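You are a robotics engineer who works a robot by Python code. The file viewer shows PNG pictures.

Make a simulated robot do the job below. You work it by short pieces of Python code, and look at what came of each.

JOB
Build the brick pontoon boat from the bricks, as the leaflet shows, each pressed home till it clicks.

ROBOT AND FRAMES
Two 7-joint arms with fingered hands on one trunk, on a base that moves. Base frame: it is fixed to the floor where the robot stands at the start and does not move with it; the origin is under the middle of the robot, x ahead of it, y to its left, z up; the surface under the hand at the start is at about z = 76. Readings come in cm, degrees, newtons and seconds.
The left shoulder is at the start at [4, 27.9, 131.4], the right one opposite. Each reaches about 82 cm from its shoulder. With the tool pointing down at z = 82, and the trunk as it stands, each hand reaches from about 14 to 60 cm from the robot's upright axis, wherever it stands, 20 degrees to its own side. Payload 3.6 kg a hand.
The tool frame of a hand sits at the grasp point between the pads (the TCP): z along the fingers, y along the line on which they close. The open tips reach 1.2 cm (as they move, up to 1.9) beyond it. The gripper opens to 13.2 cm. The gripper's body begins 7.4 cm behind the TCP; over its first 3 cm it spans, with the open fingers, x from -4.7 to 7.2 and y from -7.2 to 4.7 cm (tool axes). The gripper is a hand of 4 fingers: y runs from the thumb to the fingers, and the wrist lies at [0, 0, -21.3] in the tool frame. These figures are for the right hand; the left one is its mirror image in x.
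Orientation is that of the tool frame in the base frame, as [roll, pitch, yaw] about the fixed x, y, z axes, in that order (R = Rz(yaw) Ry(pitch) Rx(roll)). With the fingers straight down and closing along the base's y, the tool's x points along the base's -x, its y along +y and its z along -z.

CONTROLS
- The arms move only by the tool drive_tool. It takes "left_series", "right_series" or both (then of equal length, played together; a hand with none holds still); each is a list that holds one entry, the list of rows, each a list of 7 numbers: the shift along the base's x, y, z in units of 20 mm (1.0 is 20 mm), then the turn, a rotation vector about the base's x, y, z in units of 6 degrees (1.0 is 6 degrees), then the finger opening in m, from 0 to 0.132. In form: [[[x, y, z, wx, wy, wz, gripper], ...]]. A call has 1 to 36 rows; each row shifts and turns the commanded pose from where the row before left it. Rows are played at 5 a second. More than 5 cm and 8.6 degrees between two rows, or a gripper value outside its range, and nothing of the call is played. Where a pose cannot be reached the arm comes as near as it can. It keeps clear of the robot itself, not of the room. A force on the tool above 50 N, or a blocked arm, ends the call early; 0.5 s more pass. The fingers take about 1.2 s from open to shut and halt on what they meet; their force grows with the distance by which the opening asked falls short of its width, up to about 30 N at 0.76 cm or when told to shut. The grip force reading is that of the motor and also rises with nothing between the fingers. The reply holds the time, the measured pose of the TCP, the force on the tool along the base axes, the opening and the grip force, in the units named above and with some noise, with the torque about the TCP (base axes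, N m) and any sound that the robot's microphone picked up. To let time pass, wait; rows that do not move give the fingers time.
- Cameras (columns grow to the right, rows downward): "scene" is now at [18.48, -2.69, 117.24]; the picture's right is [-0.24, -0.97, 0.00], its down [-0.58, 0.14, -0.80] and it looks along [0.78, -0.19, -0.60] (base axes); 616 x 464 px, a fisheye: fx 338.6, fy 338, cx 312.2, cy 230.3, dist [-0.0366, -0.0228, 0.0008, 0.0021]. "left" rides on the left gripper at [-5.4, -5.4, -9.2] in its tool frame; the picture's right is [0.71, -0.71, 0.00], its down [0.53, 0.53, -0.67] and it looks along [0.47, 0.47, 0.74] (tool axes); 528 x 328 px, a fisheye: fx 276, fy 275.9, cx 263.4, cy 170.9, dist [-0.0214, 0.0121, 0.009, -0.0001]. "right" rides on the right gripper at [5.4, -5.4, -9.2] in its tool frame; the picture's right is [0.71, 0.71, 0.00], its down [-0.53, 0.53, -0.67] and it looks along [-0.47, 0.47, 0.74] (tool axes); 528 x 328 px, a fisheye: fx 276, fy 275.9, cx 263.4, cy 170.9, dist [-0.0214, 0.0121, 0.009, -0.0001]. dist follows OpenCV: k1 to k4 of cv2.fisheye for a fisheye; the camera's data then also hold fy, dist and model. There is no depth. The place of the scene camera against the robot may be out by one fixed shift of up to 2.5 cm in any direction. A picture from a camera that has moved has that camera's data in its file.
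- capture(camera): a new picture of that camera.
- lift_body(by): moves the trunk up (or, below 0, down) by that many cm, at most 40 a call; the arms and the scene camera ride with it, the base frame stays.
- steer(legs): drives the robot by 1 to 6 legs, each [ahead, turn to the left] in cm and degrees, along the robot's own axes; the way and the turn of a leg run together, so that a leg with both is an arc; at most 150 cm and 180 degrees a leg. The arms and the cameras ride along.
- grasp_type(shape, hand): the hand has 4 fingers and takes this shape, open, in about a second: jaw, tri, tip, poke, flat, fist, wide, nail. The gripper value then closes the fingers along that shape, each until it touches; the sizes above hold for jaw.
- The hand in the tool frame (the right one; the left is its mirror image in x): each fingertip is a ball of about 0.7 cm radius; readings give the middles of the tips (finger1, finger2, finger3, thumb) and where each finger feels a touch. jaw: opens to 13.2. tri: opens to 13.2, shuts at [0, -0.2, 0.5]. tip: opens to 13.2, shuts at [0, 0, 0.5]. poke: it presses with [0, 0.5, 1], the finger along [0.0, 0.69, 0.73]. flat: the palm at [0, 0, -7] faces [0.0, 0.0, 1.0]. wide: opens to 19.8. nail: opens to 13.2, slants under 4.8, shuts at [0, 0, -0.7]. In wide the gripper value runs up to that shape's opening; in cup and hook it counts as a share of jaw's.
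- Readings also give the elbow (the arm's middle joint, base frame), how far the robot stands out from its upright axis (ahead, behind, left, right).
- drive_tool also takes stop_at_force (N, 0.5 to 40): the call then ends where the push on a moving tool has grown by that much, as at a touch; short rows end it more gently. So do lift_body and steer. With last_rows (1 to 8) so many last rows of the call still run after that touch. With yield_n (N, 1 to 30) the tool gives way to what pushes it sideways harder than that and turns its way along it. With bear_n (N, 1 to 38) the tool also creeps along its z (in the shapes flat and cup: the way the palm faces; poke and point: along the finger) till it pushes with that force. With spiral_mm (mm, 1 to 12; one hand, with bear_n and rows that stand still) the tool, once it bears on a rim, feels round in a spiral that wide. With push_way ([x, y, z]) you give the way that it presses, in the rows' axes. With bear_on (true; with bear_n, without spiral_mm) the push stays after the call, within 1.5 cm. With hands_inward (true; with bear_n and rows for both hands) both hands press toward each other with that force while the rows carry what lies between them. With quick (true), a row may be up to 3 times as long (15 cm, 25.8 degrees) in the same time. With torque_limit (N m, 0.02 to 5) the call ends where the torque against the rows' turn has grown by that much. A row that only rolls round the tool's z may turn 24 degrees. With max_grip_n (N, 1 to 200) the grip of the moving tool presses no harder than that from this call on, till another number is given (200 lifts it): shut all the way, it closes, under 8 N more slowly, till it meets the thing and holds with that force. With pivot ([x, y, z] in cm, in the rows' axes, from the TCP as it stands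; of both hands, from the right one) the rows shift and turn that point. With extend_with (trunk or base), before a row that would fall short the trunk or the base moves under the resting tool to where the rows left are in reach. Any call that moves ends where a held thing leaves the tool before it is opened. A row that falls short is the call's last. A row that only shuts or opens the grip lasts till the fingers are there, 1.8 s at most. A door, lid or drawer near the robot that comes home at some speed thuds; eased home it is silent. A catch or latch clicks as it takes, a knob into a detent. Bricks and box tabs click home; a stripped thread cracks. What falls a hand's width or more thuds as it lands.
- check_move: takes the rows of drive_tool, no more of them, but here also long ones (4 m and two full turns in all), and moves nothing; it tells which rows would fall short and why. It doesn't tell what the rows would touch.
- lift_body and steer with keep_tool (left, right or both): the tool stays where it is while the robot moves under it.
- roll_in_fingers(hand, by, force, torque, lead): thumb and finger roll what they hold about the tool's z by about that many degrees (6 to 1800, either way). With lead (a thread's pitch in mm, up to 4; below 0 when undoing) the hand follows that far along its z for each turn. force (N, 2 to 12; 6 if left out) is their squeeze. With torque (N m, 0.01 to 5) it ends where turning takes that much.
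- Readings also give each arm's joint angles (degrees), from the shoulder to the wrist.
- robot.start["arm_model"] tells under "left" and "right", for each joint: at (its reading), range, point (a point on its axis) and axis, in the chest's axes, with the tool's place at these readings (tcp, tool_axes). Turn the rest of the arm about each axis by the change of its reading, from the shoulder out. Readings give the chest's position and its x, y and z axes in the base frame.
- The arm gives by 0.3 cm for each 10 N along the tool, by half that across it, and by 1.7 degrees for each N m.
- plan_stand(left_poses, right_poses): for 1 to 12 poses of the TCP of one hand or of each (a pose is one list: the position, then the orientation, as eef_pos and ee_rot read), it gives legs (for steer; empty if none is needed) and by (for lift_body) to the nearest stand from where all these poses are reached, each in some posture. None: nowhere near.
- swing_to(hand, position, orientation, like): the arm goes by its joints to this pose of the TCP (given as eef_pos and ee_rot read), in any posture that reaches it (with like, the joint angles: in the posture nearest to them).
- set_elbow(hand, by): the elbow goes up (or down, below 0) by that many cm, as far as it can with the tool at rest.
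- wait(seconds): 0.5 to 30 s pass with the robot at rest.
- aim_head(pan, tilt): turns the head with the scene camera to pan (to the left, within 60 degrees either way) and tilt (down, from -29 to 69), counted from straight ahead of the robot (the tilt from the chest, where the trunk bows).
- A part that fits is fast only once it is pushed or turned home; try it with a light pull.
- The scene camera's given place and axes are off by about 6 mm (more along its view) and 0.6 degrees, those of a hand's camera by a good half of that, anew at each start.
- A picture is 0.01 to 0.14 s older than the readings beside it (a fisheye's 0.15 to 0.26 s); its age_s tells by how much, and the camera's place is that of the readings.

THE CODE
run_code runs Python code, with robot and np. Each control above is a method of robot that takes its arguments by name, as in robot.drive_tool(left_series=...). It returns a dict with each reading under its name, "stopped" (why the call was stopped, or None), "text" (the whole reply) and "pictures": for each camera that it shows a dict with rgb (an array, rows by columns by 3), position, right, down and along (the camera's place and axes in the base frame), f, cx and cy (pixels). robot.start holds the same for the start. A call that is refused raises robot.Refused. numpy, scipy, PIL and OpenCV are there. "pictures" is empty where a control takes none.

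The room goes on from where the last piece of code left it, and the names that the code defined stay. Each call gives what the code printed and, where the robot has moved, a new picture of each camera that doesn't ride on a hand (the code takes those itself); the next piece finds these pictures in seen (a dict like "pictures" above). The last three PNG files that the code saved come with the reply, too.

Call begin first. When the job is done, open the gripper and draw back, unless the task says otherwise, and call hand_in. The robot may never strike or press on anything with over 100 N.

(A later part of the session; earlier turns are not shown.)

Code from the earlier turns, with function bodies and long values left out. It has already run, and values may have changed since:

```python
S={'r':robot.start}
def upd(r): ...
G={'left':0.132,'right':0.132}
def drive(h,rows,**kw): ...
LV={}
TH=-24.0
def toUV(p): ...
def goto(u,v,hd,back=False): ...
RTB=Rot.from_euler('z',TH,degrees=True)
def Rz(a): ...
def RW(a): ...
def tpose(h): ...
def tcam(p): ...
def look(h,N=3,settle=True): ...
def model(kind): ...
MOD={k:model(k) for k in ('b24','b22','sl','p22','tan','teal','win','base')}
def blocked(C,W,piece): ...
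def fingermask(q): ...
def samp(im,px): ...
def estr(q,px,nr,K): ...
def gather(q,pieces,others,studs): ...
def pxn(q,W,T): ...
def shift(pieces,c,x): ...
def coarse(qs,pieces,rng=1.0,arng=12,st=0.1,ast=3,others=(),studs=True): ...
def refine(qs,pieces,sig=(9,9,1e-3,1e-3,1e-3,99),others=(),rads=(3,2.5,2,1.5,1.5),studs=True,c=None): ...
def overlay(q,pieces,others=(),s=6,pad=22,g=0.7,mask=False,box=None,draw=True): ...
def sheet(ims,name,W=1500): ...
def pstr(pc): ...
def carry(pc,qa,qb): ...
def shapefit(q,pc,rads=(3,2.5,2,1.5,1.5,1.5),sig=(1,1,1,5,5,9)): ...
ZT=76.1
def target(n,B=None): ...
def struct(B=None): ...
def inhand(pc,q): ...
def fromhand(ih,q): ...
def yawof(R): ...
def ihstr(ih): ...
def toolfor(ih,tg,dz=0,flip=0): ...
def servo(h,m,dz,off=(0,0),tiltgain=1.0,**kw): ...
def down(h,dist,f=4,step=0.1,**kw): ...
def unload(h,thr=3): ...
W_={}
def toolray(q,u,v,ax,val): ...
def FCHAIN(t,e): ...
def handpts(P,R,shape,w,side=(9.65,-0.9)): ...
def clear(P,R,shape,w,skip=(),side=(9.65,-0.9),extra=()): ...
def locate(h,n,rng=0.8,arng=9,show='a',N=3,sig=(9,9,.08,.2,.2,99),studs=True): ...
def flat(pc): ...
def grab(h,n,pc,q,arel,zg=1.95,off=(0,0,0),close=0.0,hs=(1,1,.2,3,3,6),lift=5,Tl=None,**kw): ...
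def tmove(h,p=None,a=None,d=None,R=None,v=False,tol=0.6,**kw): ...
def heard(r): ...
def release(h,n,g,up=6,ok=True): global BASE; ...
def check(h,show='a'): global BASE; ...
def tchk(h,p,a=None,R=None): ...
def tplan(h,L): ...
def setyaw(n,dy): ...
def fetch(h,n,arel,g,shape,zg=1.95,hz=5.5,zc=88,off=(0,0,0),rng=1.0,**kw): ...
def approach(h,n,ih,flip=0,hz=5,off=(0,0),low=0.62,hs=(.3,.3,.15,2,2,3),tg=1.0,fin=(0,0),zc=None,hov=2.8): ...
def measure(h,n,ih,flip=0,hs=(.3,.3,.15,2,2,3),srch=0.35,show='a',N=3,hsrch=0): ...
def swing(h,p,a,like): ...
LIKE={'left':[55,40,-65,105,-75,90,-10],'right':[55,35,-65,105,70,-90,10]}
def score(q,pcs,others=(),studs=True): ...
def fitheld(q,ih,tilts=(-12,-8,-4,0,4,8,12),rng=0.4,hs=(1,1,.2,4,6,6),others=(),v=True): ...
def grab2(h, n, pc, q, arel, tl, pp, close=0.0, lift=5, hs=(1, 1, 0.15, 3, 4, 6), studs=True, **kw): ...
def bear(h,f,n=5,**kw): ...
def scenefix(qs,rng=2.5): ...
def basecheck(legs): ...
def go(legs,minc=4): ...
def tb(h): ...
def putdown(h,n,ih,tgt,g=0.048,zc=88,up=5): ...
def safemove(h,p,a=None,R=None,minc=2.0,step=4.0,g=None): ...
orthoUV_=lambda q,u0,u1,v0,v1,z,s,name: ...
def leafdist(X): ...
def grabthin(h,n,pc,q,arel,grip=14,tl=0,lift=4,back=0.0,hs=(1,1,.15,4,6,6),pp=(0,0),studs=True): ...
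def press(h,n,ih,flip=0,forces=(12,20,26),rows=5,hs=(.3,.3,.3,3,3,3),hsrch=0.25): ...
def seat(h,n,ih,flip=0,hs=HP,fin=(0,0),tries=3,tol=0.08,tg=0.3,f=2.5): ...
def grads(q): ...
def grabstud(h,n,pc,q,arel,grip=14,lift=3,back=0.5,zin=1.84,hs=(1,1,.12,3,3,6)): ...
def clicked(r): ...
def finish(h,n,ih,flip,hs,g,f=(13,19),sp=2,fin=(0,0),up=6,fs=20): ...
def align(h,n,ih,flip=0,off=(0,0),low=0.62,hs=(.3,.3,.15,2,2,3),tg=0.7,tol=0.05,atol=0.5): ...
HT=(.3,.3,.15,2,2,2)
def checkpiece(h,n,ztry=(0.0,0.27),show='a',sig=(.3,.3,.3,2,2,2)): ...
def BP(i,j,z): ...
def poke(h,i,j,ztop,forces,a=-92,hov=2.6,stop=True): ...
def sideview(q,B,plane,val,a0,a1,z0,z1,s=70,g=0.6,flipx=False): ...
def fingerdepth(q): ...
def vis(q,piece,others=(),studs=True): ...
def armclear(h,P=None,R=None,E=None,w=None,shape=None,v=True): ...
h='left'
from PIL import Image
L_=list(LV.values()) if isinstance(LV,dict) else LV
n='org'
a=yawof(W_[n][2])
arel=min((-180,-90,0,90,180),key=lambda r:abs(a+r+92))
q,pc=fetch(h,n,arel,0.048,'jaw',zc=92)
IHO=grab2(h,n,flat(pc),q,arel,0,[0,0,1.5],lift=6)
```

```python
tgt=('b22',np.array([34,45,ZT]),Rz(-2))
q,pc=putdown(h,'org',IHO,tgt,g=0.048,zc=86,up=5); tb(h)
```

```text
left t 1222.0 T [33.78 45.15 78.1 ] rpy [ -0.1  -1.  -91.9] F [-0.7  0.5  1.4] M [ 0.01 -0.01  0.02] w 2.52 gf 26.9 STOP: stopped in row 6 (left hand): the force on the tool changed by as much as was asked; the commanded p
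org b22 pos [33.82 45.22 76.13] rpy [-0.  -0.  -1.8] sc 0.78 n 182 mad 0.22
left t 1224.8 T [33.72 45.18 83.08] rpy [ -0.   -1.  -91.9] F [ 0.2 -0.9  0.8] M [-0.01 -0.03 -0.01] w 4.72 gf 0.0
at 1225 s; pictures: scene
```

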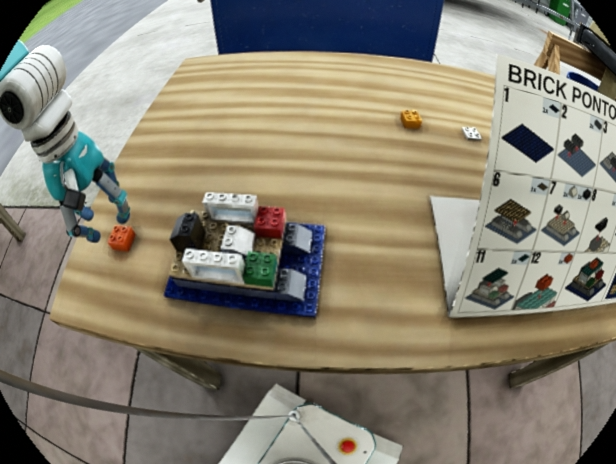

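```python
tmove(h,[34,45,95]); tmove(h,[34,43,109],a=-92,v=True)
print(RTB.inv().apply(S['r']['left_elbow']),RTB.inv().apply(S['r']['right_elbow']), S['r']['right_joint angles'])
x,y,hd=S['r']['robot x, y, heading']; print(toUV([x,y]),hd-TH)
legs=goto(4,5,TH+30); basecheck(legs)
print(LIKE)
print({k:v for k,v in S['r'].items() if 'stand' in k or 'chest' in k or 'trunk' in k})
```

```text
left t 1227.7 T [ 34.04  43.03 109.09] rpy [ -0.2   0.2 -91.8] F [-0.1 -0.   0.5] M [-0.01 -0.    0.  ] w 4.72 gf 0.1 
[ 24.72  68.26 140.43] [-16.13 -38.96 132.34] [49.3, 84.1, -29.2, 132.6, 102.7, -101.4, -7.7]
[-4.99 19.15] -26.0
[[0, -31.567334957899504], [16.760418033391893, 0], [0, 87.5673349578995]]
end [4. 5.] 30.0 leg clearance 13.5 column clearance 5.3
{'left': [55, 40, -65, 105, -75, 90, -10], 'right': [55, 35, -65, 105, 70, -90, 10]}
{'trunk travel left (down, up)': [-57.3, 10.3], 'stands out': [41.6, 25.5, 65.3, 63.6], 'chest position': [3.22, 19.33, 129.71], 'chest axes': [[0.6416, -0.767, -0.0029], [0.767, 0.6416, 0.0], [0.0019, -0.0022, 1.0]]}
at 1228 s; pictures: scene
```

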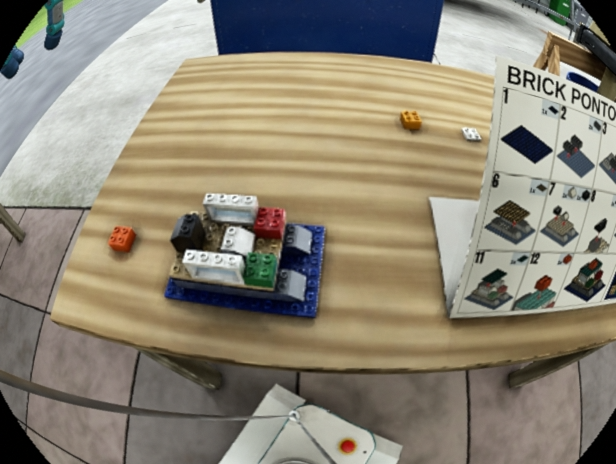

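```python
go([[-12,0]])
go(goto(-7.5,0.5,TH+30))
```

```text
end [-15.8  24.4] -26.0 leg clearance 14.2 column clearance 14.6
None [-15.8  24.5] -26.1
left t 1229.5 T [ 23.22  48.48 109.06] rpy [ -0.3   0.2 -91.7] F [ 0.1 -0.1  0. ] M [-0.02  0.   -0.01] w 4.72 gf 0.1 
right t 1229.5 T [ -2.32 -19.86 117.14] rpy [ -0.1  -0.3 -46.9] F [-0.5 -0.2  1. ] M [0.02 0.04 0.01] w 3.62 gf 0.1 
[[0, -44.85053004205432], [25.35729585693413, 0], [0, 100.95053004205431]]
end [-7.5  0.5] 30.0 leg clearance 14.7 column clearance 16.8
None [-5.4 -3.3] 30.6
left t 1237.8 T [ -4.44  42.57 109.  ] rpy [ -0.3   0.1 -35. ] F [-0.5 -0.6 -0.1] M [0.01 0.02 0.02] w 4.73 gf 0.0 
right t 1237.8 T [ 38.6  -16.13 117.14] rpy [-0.1 -0.2  9.9] F [-0.4  0.8  0.6] M [0.   0.02 0.  ] w 3.62 gf 0.0
at 1238 s; pictures: scene
```

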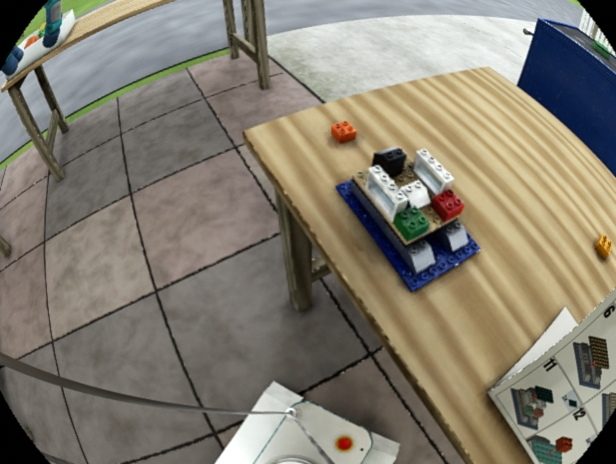

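```python
go([[10.5,0]])
upd(robot.aim_head(pan=-15,tilt=52))
h='right'; n='teal'; print(pstr(W_[n]), {k:v for k,v in MOD['teal'].items() if k in ('a','b','H')})
print(RTB.inv().apply(S['r']['right_elbow']), S['r']['right_joint angles'])
P=W_[n][1]
for a in (72.6,-17.4,-107.4):
    for z in (112,90,78): tchk(h,[P[0],P[1],z],a=a)
```

```text
end [3.7 2.1] 30.6 leg clearance 17.1 column clearance 5.6
None [3.1 2.1] 30.6
left t 1239.5 T [  4.46  48.4  109.07] rpy [ -0.3   0.1 -35.1] F [-0.8  0.3 -1.1] M [ 0.04 -0.01  0.  ] w 4.73 gf 0.1 
right t 1239.5 T [ 47.46 -10.47 117.04] rpy [ 0.  -0.3  9.6] F [-0.7  0.8  0.9] M [ 0.01 -0.01 -0.01] w 3.62 gf 0.0 
teal pos [ 53.88 -24.28  76.1 ] rpy [ 0.   0.  72.6] {'H': 0.64, 'a': 3.1700000000000004, 'b': 4.7700000000000005}
[ 45.62 -38.88 132.22] [49.5, 83.7, -29.5, 132.7, 102.4, -101.5, -7.3]
right [ 53.9 -24.3 112. ] every row is in reach
right [ 53.9 -24.3  90. ] every row is in reach
right [ 53.9 -24.3  78. ] every row is in reach
right [ 53.9 -24.3 112. ] every row is in reach
right [ 53.9 -24.3  90. ] every row is in reach
right [ 53.9 -24.3  78. ] every row is in reach
right [ 53.9 -24.3 112. ] every row is in reach
right [ 53.9 -24.3  90. ] every row is in reach
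right [ 53.9 -24.3  78. ] every row is in reach
at 1241 s; pictures: scene
```

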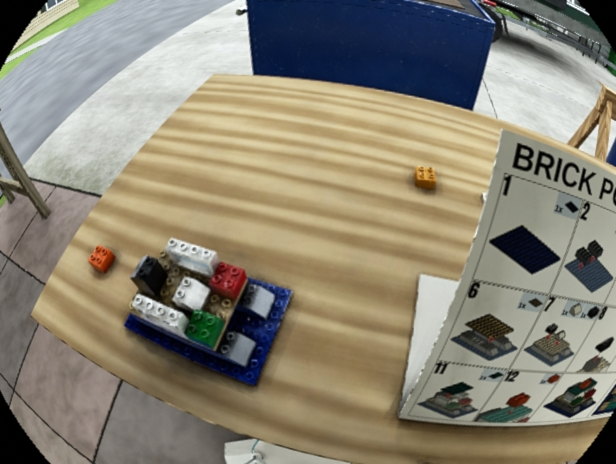

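```python
r=upd(robot.grasp_type(shape='jaw',hand='right')); G[h]=0.112
drive(h,[[0]*6+[0.112]]); tb(h)
safemove(h,[56,P[1],114],a=72.6); print(S['r']['right_joint angles'])
safemove(h,[56,P[1],100],a=72.6)
safemove(h,[55,P[1],90],a=72.6); print(S['r']['right_joint angles'])
q,pc=locate(h,n,rng=1.5,show='b')
Image.fromarray(q['rgb'].astype(np.uint8)).resize((1056,656),Image.BICUBIC).save('raw.png')
for z in (84,78):
    Pi=np.array([pc[1][0],pc[1][1],z]); armclear(h,Pi,RW(72.6),RTB.inv().apply(S['r'][h+'_elbow'])+(Pi-tpose(h)[0]))
```

```text
right t 1243.3 T [ 47.46 -10.63 116.97] rpy [ 0.  -0.2  9.6] F [0.7 0.4 0.5] M [0.01 0.01 0.01] w 10.89 gf 0.0 
leaflet clearance {'fingers': 13.9, 'palm': 20.1, 'wrist': 30.5, 'cam': 26.9, 'fore': 31.2} elbow [ 36.6  -44.91 141.16]
[19.1, 111.8, -24.5, 116.0, 107.8, -76.5, -110.8]
leaflet clearance {'fingers': 7.5, 'palm': 11.1, 'wrist': 18.6, 'cam': 18.3, 'fore': 19.5} elbow [ 39.48 -45.2  131.48]
leaflet clearance {'fingers': 4.6, 'palm': 7.7, 'wrist': 10.5, 'cam': 14.5, 'fore': 11.2} elbow [ 39.41 -44.64 124.86]
[10.2, 82.9, -39.9, 108.2, 72.9, -64.0, -103.7]
teal teal pos [ 53.66 -24.41  76.05] rpy [-0.   0.  72.6] sc 0.94 n 651 mad 0.19
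leaflet clearance {'fingers': 2.4, 'palm': 5.5, 'wrist': 6.7, 'cam': 12.3, 'fore': 5.9} elbow [ 38.17 -44.74 118.9 ]
leaflet clearance {'fingers': 1.4, 'palm': 4.5, 'wrist': 5.5, 'cam': 11.3, 'fore': 1.4} elbow [ 38.17 -44.74 112.9 ]
at 1254 s; pictures: scene, b.png, raw.png
```

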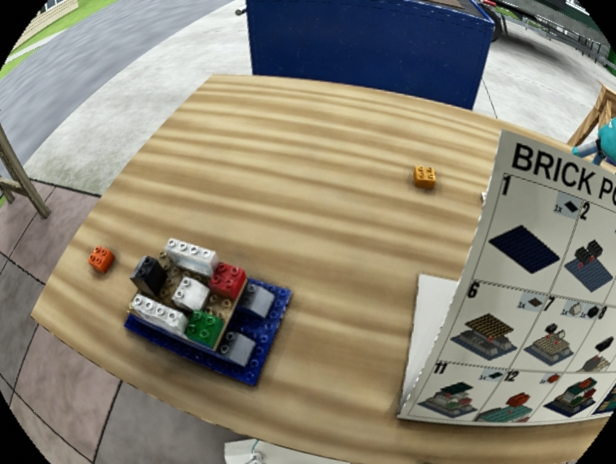

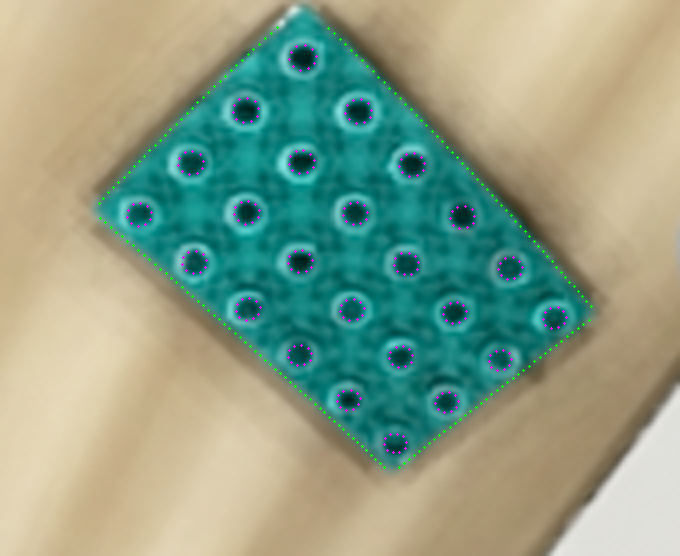

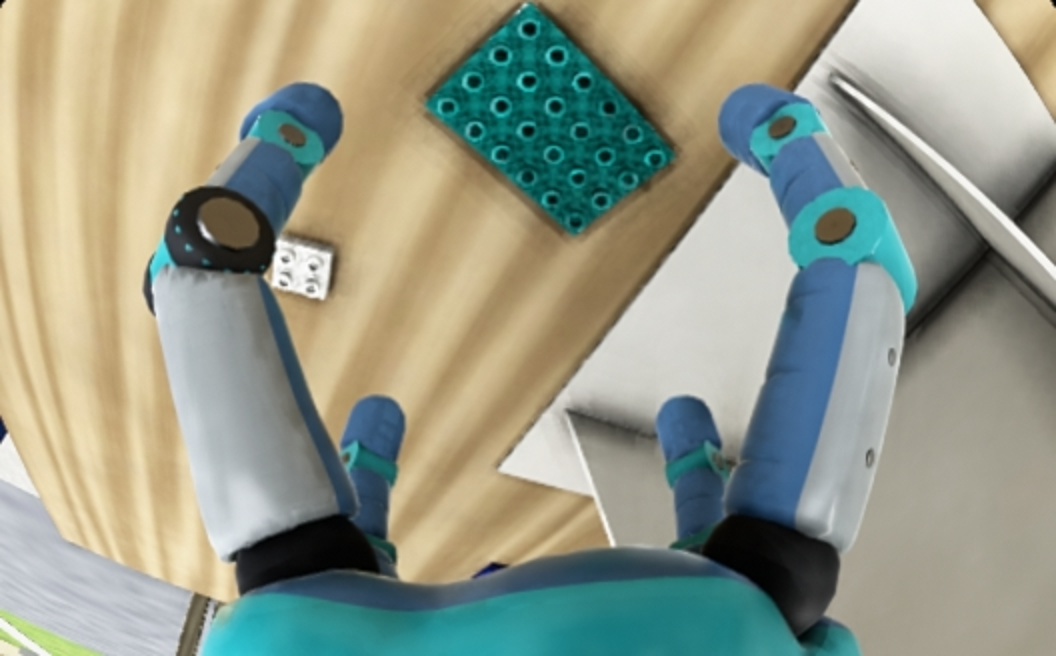

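```python
W_[n]=flat(pc); P=W_[n][1]
r=upd(robot.set_elbow(hand='right',by=4)); armclear(h); print(r['right_joint angles'])
safemove(h,[P[0],P[1],82],a=72.6,step=2.5); print(S['r']['right_joint angles'])
q,pc=locate(h,n,rng=0.6,show='b'); W_[n]=flat(pc)
Pi=np.array([pc[1][0],pc[1][1],77.8]); armclear(h,Pi,RW(72.6),RTB.inv().apply(S['r'][h+'_elbow'])+(Pi-tpose(h)[0]))
print(q['tips'].tolist())
```

```text
leaflet clearance {'fingers': 4.7, 'palm': 7.8, 'wrist': 10.7, 'cam': 14.6, 'fore': 11.8} elbow [ 41.6  -43.43 128.29]
[27.9, 89.7, -63.5, 109.7, 77.5, -54.8, -100.5]
leaflet clearance {'fingers': 2.2, 'palm': 5.2, 'wrist': 6.2, 'cam': 12.1, 'fore': 6.4} elbow [ 41.85 -42.59 122.65]
[23.4, 79.7, -66.6, 101.4, 68.3, -49.3, -98.7]
teal teal pos [ 53.74 -24.36  76.08] rpy [-0.   0.  72.6] sc 0.93 n 699 mad 0.24
leaflet clearance {'fingers': 1.4, 'palm': 4.5, 'wrist': 5.6, 'cam': 11.4, 'fore': 4.2} elbow [ 41.83 -42.72 118.36]
[[6.1, 0.07, 0.5], [-0.03, 6.17, 0.5], [-6.26, -0.01, 0.61], [-0.02, -6.37, 0.51]]
at 1258 s; pictures: scene, b.png
```

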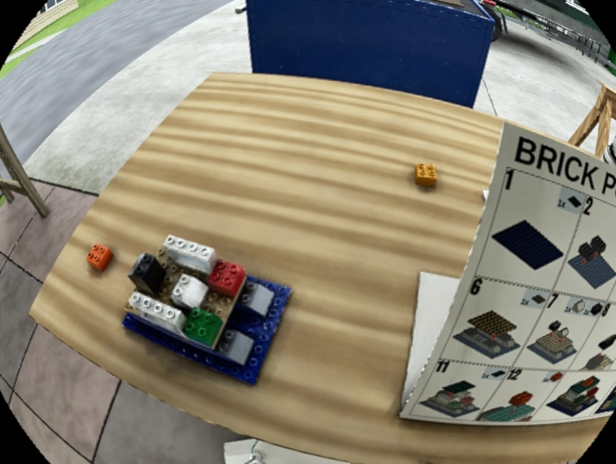

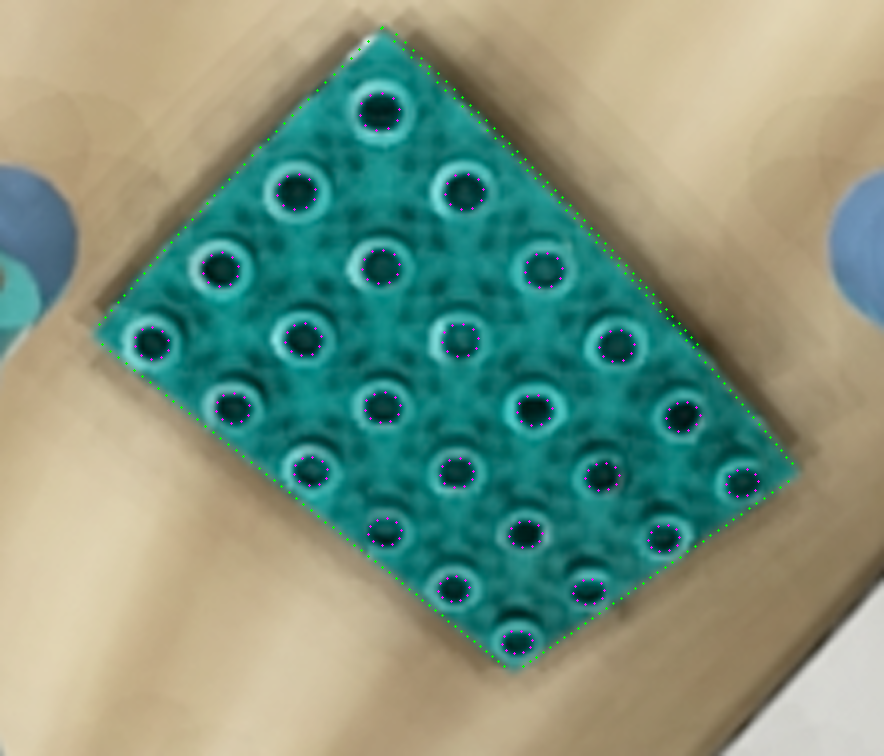

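```python
IH=grab2(h,n,flat(pc),q,0,0,[0,0,1.27],lift=2.5,max_grip_n=20)
print(ihstr(IH)); armclear(h); print(S['r'].get('right_touch'))
```

```text
teal teal pos [ 53.77 -24.43  76.11] rpy [-0.1  0.  72.5] sc 0.93 n 642 mad 0.30
grasp offset [ 0.11 -0.01 -0.11]
teal teal pos [ 53.69 -24.24  76.1 ] rpy [-0.1  0.1 72.5] sc 0.92 n 652 mad 0.30
grasp offset [-0.04 -0.04 -0.01]
right t 1264.3 T [ 53.72 -24.19  77.86] rpy [-0.1  0.4 72.4] F [-0.2 -0.1 -0.3] M [-0.01 -0.   -0.02] w 7.71 gf 0.1 
[[3.87, -0.04, 0.5], [0.0, 4.39, 0.49], [-4.16, 0.01, 0.59], [-0.02, -4.92, 0.48]]
right t 1265.4 T [ 53.76 -24.38  80.17] rpy [-0.2  0.4 72.4] F [0.5 0.1 0. ] M [-0.02 -0.01  0.  ] w 6.61 gf 0.2 
before inhand [0.04 0.03 1.73] rpy [-0.  -0.5  0.1]
  t 5 sc 0.362 mad 0.58 n 198 inhand [-0.03 -0.31  1.49] rpy [-1.   6.2  3. ]
  t 0 sc 0.357 mad 0.45 n 201 inhand [ 0.46 -0.11  1.56] rpy [-2.  -2.4  0.1]
  t -5 sc 0.337 mad 0.45 n 201 inhand [ 0.   -0.36  1.55] rpy [ 1.3 -4.2  0.3]
[[1.43, -0.04, 0.57], [0.0, 4.39, 0.49], [-1.5, -0.01, 0.54], [-0.02, -4.92, 0.48]]
inhand [-0.03 -0.31  1.49] rpy [-1.   6.2  3. ]
leaflet clearance {'fingers': 3.3, 'palm': 4.9, 'wrist': 6.0, 'cam': 11.8, 'fore': 5.6} elbow [ 42.02 -41.4  121.47]
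None
at 1266 s; pictures: scene, b.png, a.png
```

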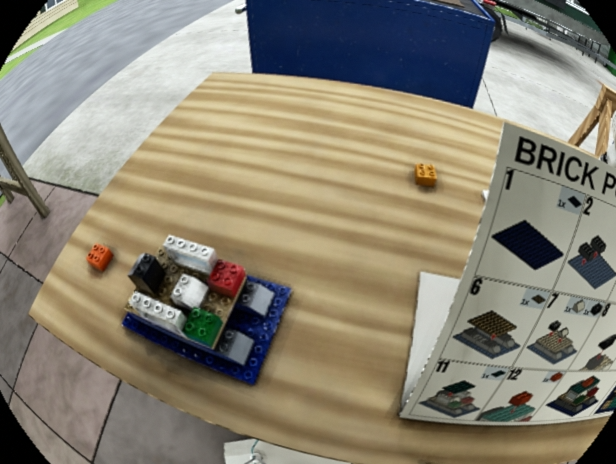

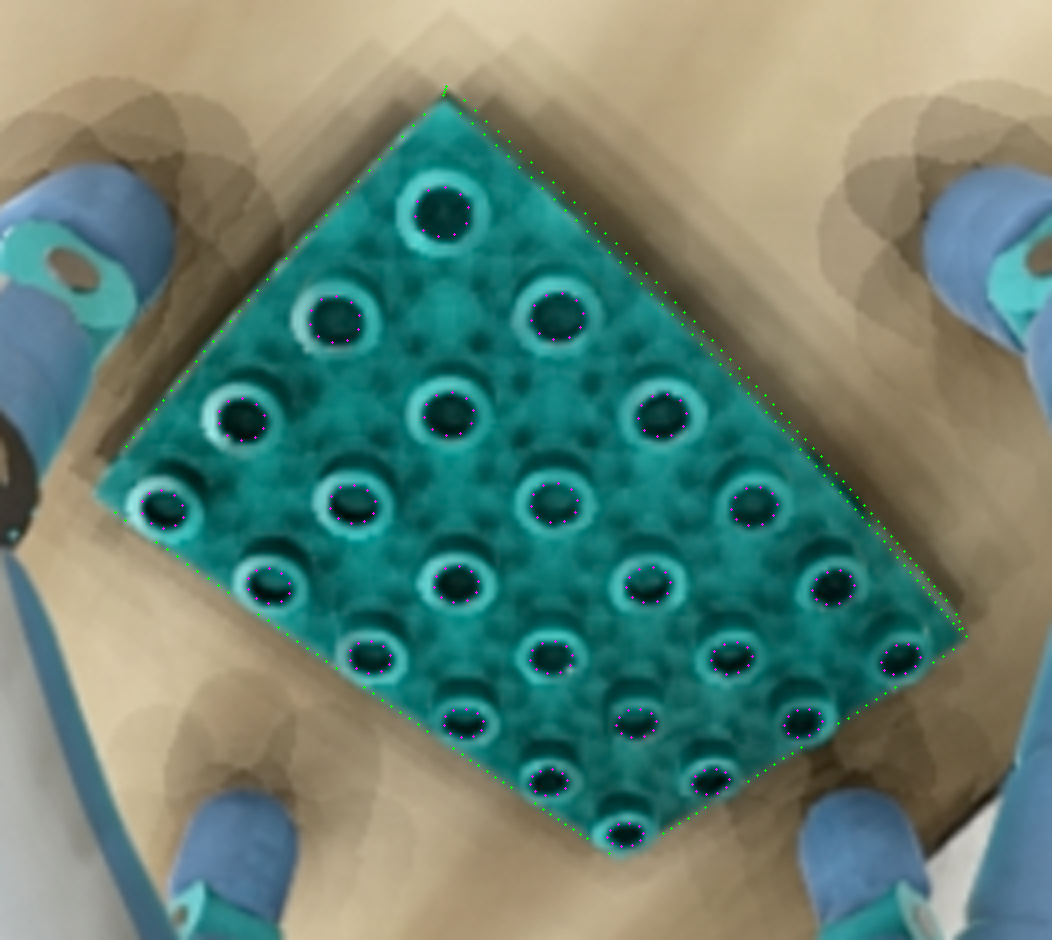

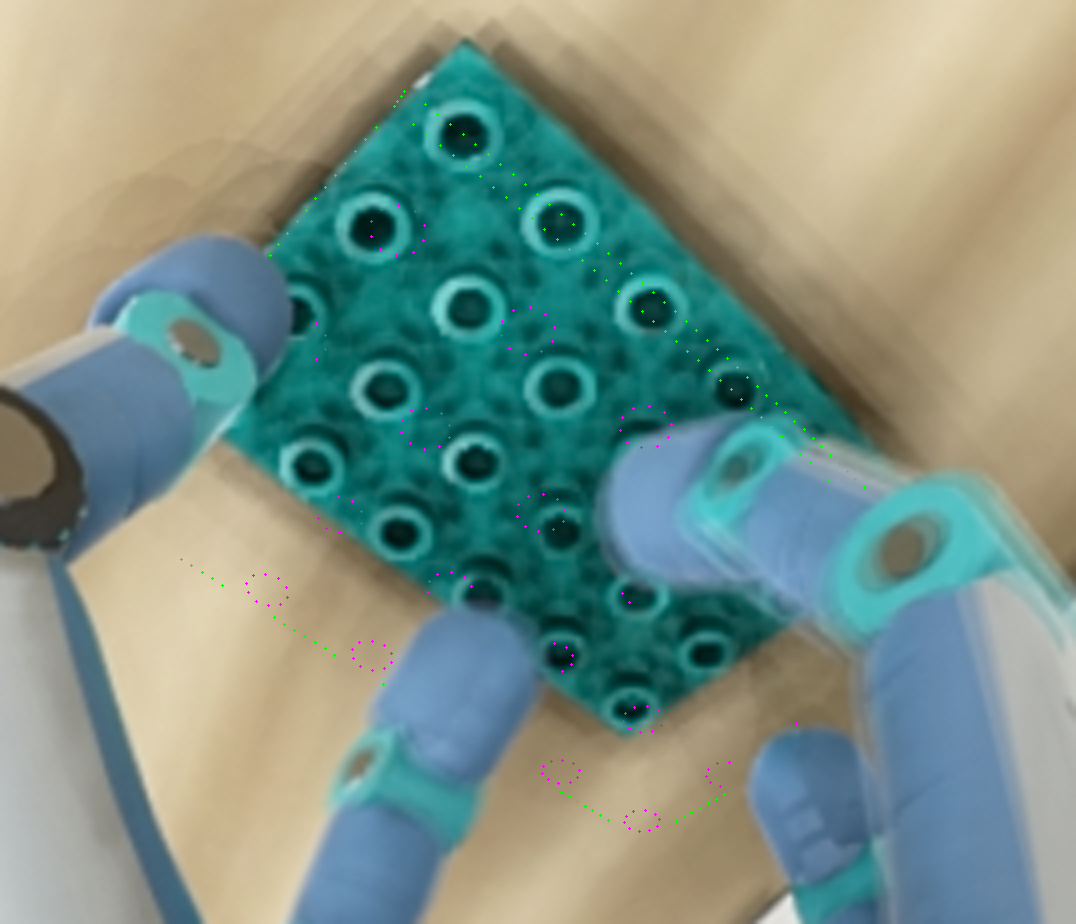

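```python
drive(h,[[0]*6+[0.112]]); upd(robot.wait(seconds=0.6)); tb(h)
q,pc=locate(h,n,rng=0.6,show=None); W_[n]=flat(pc); pc=flat(pc)
R=RW(yawof(pc[2])); d=pc[1]+[0,0,1.70]-q['T']; tmove(h,d=[d[0],d[1],0],R=R); tmove(h,d=[0,0,d[2]+0.2],step=1.0,stop_at_force=5)
for it in range(3):
    q0,p0=locate(h,n,rng=0.45,arng=3,show=None); e=p0[1]+[0,0,1.68]-q0['T']; print('offset',e)
    if np.abs(e).max()<0.09 or it==2: break
    tmove(h,d=e)
r=drive(h,[[0]*6+[0.0]],max_grip_n=20); tb(h); print(r['right_fingertips'])
for i in range(3):
    r=drive(h,[[0]*6+[0.0]]*4); tb(h); print(r['right_fingertips'])
print(r['text'])
q1,p1=locate(h,n,rng=0.45,arng=3,show='a',sig=(9,9,.3,2,2,99))
```

```text
right t 1270.6 T [ 53.76 -24.39  80.14] rpy [-0.1  0.5 72.4] F [0.8 0.2 0.5] M [0.02 0.01 0.01] w 11.0 gf 0.0 
teal teal pos [ 54.01 -24.55  75.98] rpy [-0.1  0.  72.8] sc 0.90 n 677 mad 0.26
teal teal pos [ 54.08 -24.37  76.01] rpy [-0.2  0.  73. ] sc 0.87 n 636 mad 0.29
offset [ 0.09 -0.02 -0.33]
teal teal pos [ 54.09 -24.55  76.1 ] rpy [-0.1  0.  72.8] sc 0.91 n 640 mad 0.29
offset [0.03 0.04 0.03]
right t 1276.9 T [ 54.04 -24.48  77.82] rpy [ 0.1 -0.1 72.9] F [0.1 0.9 0.9] M [ 0.03  0.08 -0.02] w 7.51 gf 0.3 
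[[3.56, 0.01, 0.5], [-0.02, 4.56, 0.57], [-3.84, -0.01, 0.51], [-0.01, -4.76, 0.5]]
right t 1278.2 T [ 54.26 -24.46  77.96] rpy [ 0.1  0.  72.9] F [ 2.  -0.6  6.2] M [-0.03  0.15  0.01] w 5.88 gf 19.5 
[[2.57, 0.0, 0.35], [-0.09, 4.1, 0.53], [-2.51, 0.01, 0.42], [0.0, -3.93, 0.54]]
right t 1279.1 T [ 54.26 -24.46  77.98] rpy [ 0.3  0.2 72.9] F [ 0.4 -0.   5.8] M [0.02 0.14 0.01] w 5.77 gf 20.1 
[[2.61, 0.0, 0.42], [-0.09, 4.1, 0.53], [-2.51, 0.01, 0.42], [0.0, -3.93, 0.54]]
right t 1280.0 T [ 54.26 -24.46  77.98] rpy [ 0.4  0.2 73. ] F [-0.1 -0.5  5.7] M [-0.03  0.14 -0.01] w 5.77 gf 19.9 
[[2.61, 0.0, 0.42], [-0.09, 4.1, 0.53], [-2.51, 0.01, 0.42], [0.0, -3.93, 0.54]]
time_s: 1280.0
left_eef_pos: [23.72, 42.31, 109.0]
left_ee_rot: [-179.7, -0.1, 120.9]
left_contact_force: [0.2, 0.4, -0.7]
left_mean force: [-0.08, -0.01, -0.03]
left_moment: [0.01, 0.0, 0.02]
left_grip_width: 4.73
left_finger_force: 0.1
left_shape: jaw
left_fingertips: [[-3.08, 0.0, 0.59], [-0.01, 3.04, 0.53], [3.01, -0.02, 0.54], [-0.05, -3.14, 0.59]]
left_joint angles: [38.7, 111.8, -46.6, 144.6, -83.0, 69.3, -106.7]
left_elbow: [1.89, 58.52, 140.27]
right_eef_pos: [39.62, -44.41, 77.98]
right_ee_rot: [179.6, -0.2, -131.0]
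right_contact_force: [-0.3, -0.4, 5.7]
right_mean force: [0.57, -0.45, 6.13]
right_moment: [0.03, 0.14, -0.01]
right_grip_width: 5.77
right_finger_force: 19.9
right_shape: jaw
right_fingertips: [[2.61, 0.0, 0.42], [-0.09, 4.1, 0.53], [-2.51, 0.01, 0.42], [0.0, -3.93, 0.54]]
right_touch: [[2.44, 0.23, 1.23], [0.12, 4.1, 1.21], [-2.42, -0.09, 1.11], [-0.18, -4.18, 1.19]]
right_joint angles: [22.6, 73.7, -67.8, 92.9, 68.2, -47.2, -102.4]
right_elbow: [21.56, -54.59, 119.97]
right joints allow a turn about the tool's z of: [360.0, -70.0]
trunk travel left (down, up): [-56.9, 10.7]
robot x, y, heading: [3.69, 0.67, 6.6]
stands out: [35.7, 25.6, 65.3, 62.9]
chest position: [3.97, 0.73, 129.09]
chest axes: [[0.9934, 0.1149, -0.0031], [-0.1149, 0.9934, -0.0003], [0.003, 0.0007, 1.0]]
head pan, tilt: [-15.0, 52.0]
stops so far: 1
teal teal pos [ 54.28 -24.46  76.05] rpy [-0.3  0.  73.6] sc 0.84 n 405 mad 0.31
at 1281 s; pictures: scene, a.png
```

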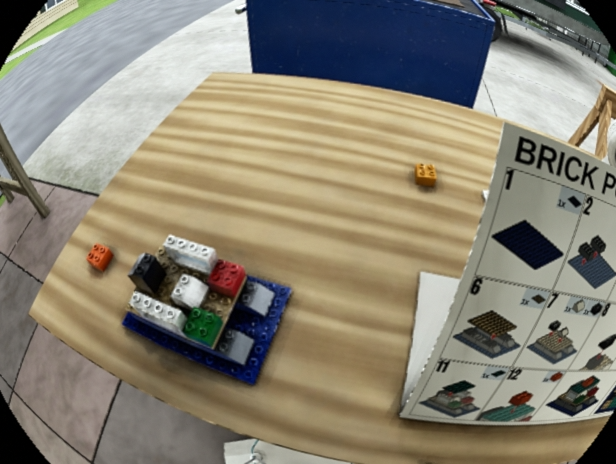

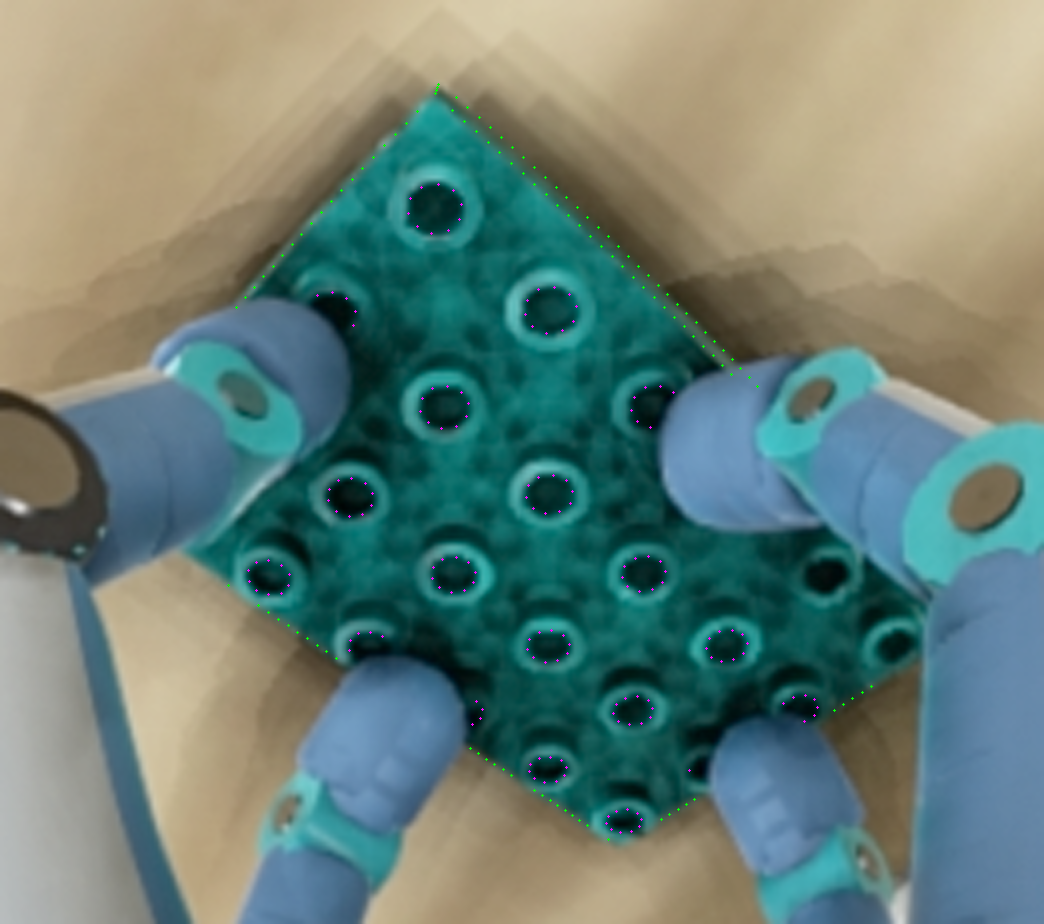

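```python
ih0=inhand(p1,q1); print(ihstr(ih0))
r=drive(h,[[0,0,0.1,0,0,0,0.0]]*6); tb(h); print(r['right_fingertips'],r.get('right_touch'))
q2=look(h); IH,hp=fitheld(q2,ih0,tilts=(-3,0,3),hs=(1,1,.3,3,3,4)); print(pstr(hp))
sheet([overlay(q2,[hp],s=4)],'a'); tb(h)
```

```text
inhand [-0.01 -0.03  1.93] rpy [-0.6 -0.1  0.6]
right t 1282.1 T [ 54.03 -24.43  79.1 ] rpy [-0.1 -0.1 72.9] F [-0.5 -0.3 -0.5] M [ 0.    0.   -0.02] w 5.74 gf 20.0 
[[2.61, 0.0, 0.42], [-0.02, 4.09, 0.58], [-2.51, 0.01, 0.42], [0.0, -3.93, 0.54]] [[2.52, 0.14, 1.18], [0.11, 4.08, 1.22], [-2.3, -0.15, 1.13], [-0.26, -4.3, 1.23]]
  t 3 sc 0.930 mad 0.24 n 412 inhand [-0.05  0.02  1.99] rpy [-0.6 -0.3  0.6]
  t -3 sc 0.928 mad 0.24 n 412 inhand [-0.06  0.02  1.99] rpy [-0.6 -0.4  0.6]
  t 0 sc 0.928 mad 0.24 n 412 inhand [-0.05  0.02  1.99] rpy [-0.6 -0.3  0.6]
teal pos [ 54.06 -24.39  77.11] rpy [-0.7 -0.5 73.6]
right t 1282.6 T [ 54.06 -24.45  79.1 ] rpy [-0.1  0.  72.9] F [ 0.3 -0.2 -0.2] M [ 0.01  0.   -0.01] w 5.74 gf 20.0
at 1283 s; pictures: scene, a.png
```

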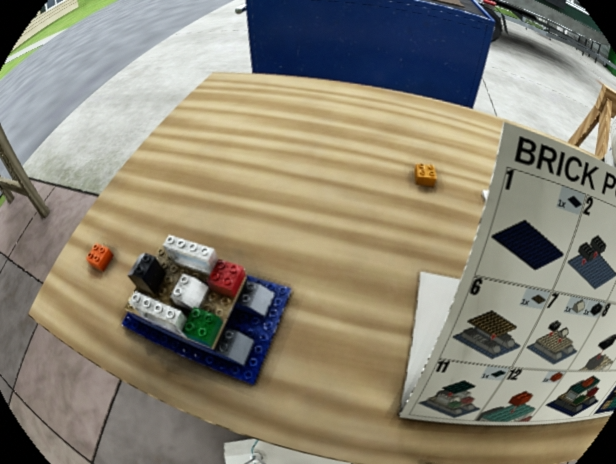

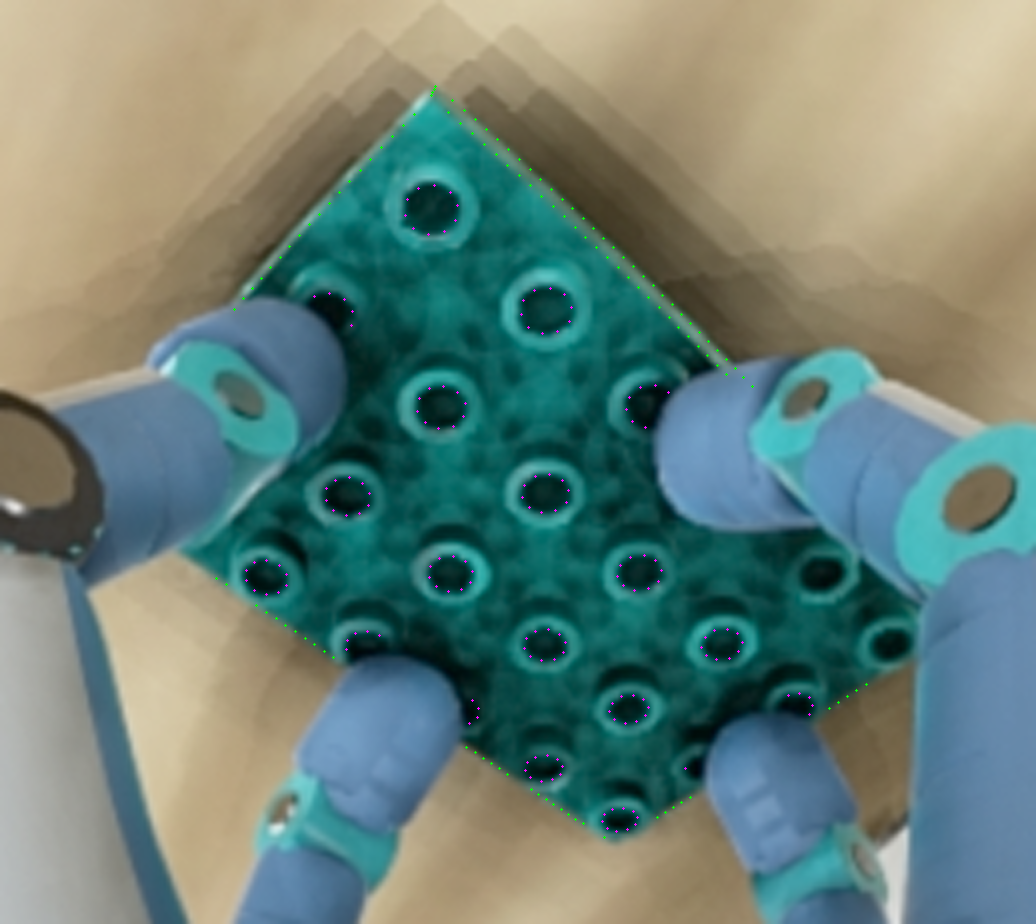

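```python
for i in range(2):
    r=upd(robot.wait(seconds=8)); q2=look(h); IH,hp=fitheld(q2,IH,tilts=(0,),hs=(1,1,.3,3,3,4)); tb(h); print(r['right_fingertips'],r.get('right_touch'))
for v_ in (-15,-5,5,15): tchk(h,[54,v_,82],a=73)
```

```text
t 0 sc 0.939 mad 0.24 n 414 inhand [-0.05  0.02  1.99] rpy [-0.6 -0.3  0.6]
right t 1291.1 T [ 54.04 -24.43  79.09] rpy [-0.1  0.  72.9] F [-0.3  0.1 -0.7] M [-0.01 -0.01  0.  ] w 5.74 gf 20.0 
[[2.61, 0.0, 0.42], [-0.02, 4.09, 0.58], [-2.51, 0.01, 0.42], [0.0, -3.93, 0.54]] [[2.51, 0.27, 1.21], [0.18, 4.15, 1.31], [-2.41, -0.07, 1.12], [-0.14, -4.18, 1.2]]
  t 0 sc 0.935 mad 0.25 n 414 inhand [-0.05  0.02  1.99] rpy [-0.6 -0.3  0.6]
right t 1299.6 T [ 54.04 -24.43  79.09] rpy [-0.1  0.  72.9] F [ 0.2 -0.5  0.6] M [-0.02  0.02  0.  ] w 5.74 gf 20.0 
[[2.61, 0.0, 0.42], [-0.02, 4.09, 0.58], [-2.51, 0.01, 0.42], [0.0, -3.93, 0.54]] [[2.44, 0.13, 1.17], [0.21, 4.1, 1.27], [-2.4, -0.14, 1.08], [-0.28, -4.17, 1.17]]
right [ 54 -15  82] every row is in reach
right [54 -5 82] every row is in reach
right [54  5 82] every row is in reach
right [54 15 82] every row is in reach
at 1300 s; pictures: scene
```

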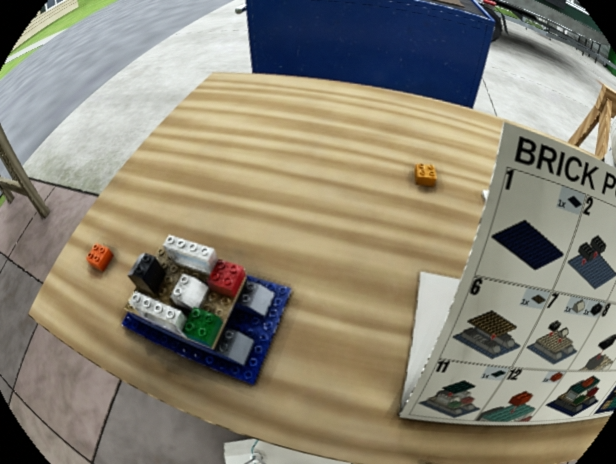

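```python
del W_['teal']
safemove(h,[54,-24.4,82.5],step=2)
for v_ in (-14,-4,6,16):
    safemove(h,[54,v_,82.5],step=3.4); print(S['r']['right_joint angles'],S['r']['right_finger_force'])
safemove(h,[52,20,91],a=88,step=3)
q2=look(h); IH,hp=fitheld(q2,IH,tilts=(0,),hs=(1,1,.3,3,3,4)); sheet([overlay(q2,[hp],s=3)],'a'); tb(h); print(S['r']['right_joint angles'])
```

```text
leaflet clearance {'fingers': 3.9, 'palm': 5.5, 'wrist': 6.6, 'cam': 12.4, 'fore': 6.8} elbow [ 41.52 -42.36 123.49]
leaflet clearance {'fingers': 4.0, 'palm': 5.6, 'wrist': 6.6, 'cam': 12.4, 'fore': 6.9} elbow [ 44.51 -37.1  118.96]
[31.5, 67.6, -65.7, 101.0, 63.9, -61.1, -89.1] 19.7
leaflet clearance {'fingers': 3.9, 'palm': 5.5, 'wrist': 6.6, 'cam': 12.4, 'fore': 6.7} elbow [ 46.22 -29.63 115.63]
[39.3, 53.8, -66.6, 94.2, 61.6, -68.9, -83.3] 20.1
leaflet clearance {'fingers': 7.5, 'palm': 6.9, 'wrist': 7.7, 'cam': 12.4, 'fore': 6.7} elbow [ 47.39 -20.8  113.71]
[47.0, 38.1, -67.6, 80.6, 61.1, -72.9, -81.6] 20.1
leaflet clearance {'fingers': 12.4, 'palm': 13.6, 'wrist': 13.7, 'cam': 14.4, 'fore': 5.7} elbow [ 45.24 -10.28 113.36]
[54.9, 20.4, -67.5, 57.7, 61.8, -72.6, -85.6] 19.6
leaflet clearance {'fingers': 15.9, 'palm': 16.8, 'wrist': 18.4, 'cam': 18.3, 'fore': 11.1} elbow [ 47.25  -7.99 117.7 ]
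  t 0 sc 0.937 mad 0.28 n 389 inhand [-0.05  0.    2.03] rpy [-0.1 -0.7  0.8]
right t 1314.7 T [52.07 19.8  91.13] rpy [-0.3 -0.1 87.9] F [-0.2  0.9 -0.5] M [-0.02  0.01 -0.01] w 5.65 gf 20.0 
[63.8, 21.2, -67.8, 66.1, 67.3, -81.6, -92.3]
at 1315 s; pictures: scene, a.png
```

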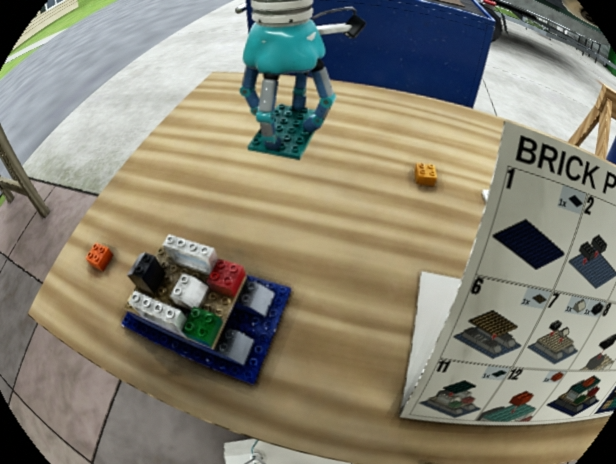

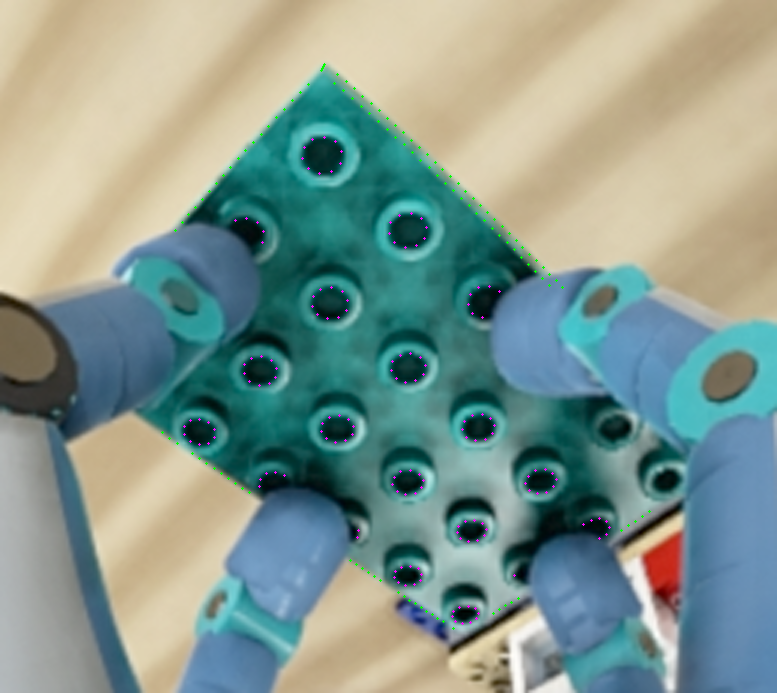

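```python
P,R=toolfor(IH,target('teal'),5,flip=180); print(P,R.as_euler('xyz',degrees=True))
safemove(h,[P[0],P[1],91.2],R=R,step=4); print(S['r']['right_joint angles'])
P,R=toolfor(IH,target('teal'),2.6,flip=180); tmove(h,P,step=1.0,stop_at_force=4)
m=measure(h,'teal',IH,180,hs=HT,srch=0.7,show=None); IH=m['ih']
sheet([overlay(m['q'],m['st']+[m['hp']],s=3,box=(40,0,500,328))],'a')
```

```text
[32.07 27.13 90.81] [179.87  -0.74 -93.25]
leaflet clearance {'fingers': 21.0, 'palm': 22.5, 'wrist': 24.0, 'cam': 18.2, 'fore': 8.4} elbow [ 40.22  -0.23 115.63]
[63.9, 1.7, -72.2, 73.5, 60.4, -87.7, -64.9]
err [ 0.04 -0.2   2.71] rot [ 0.3  0.6 -1.3] | base [32.19 25.54 76.05] [  0.2   0.  -91.5] n 1036 0.34 | held 396 0.29 inhand [-0.03 -0.    2.05] rpy [-0.5 -0.9  0.7]
at 1321 s; pictures: scene, a.png
```

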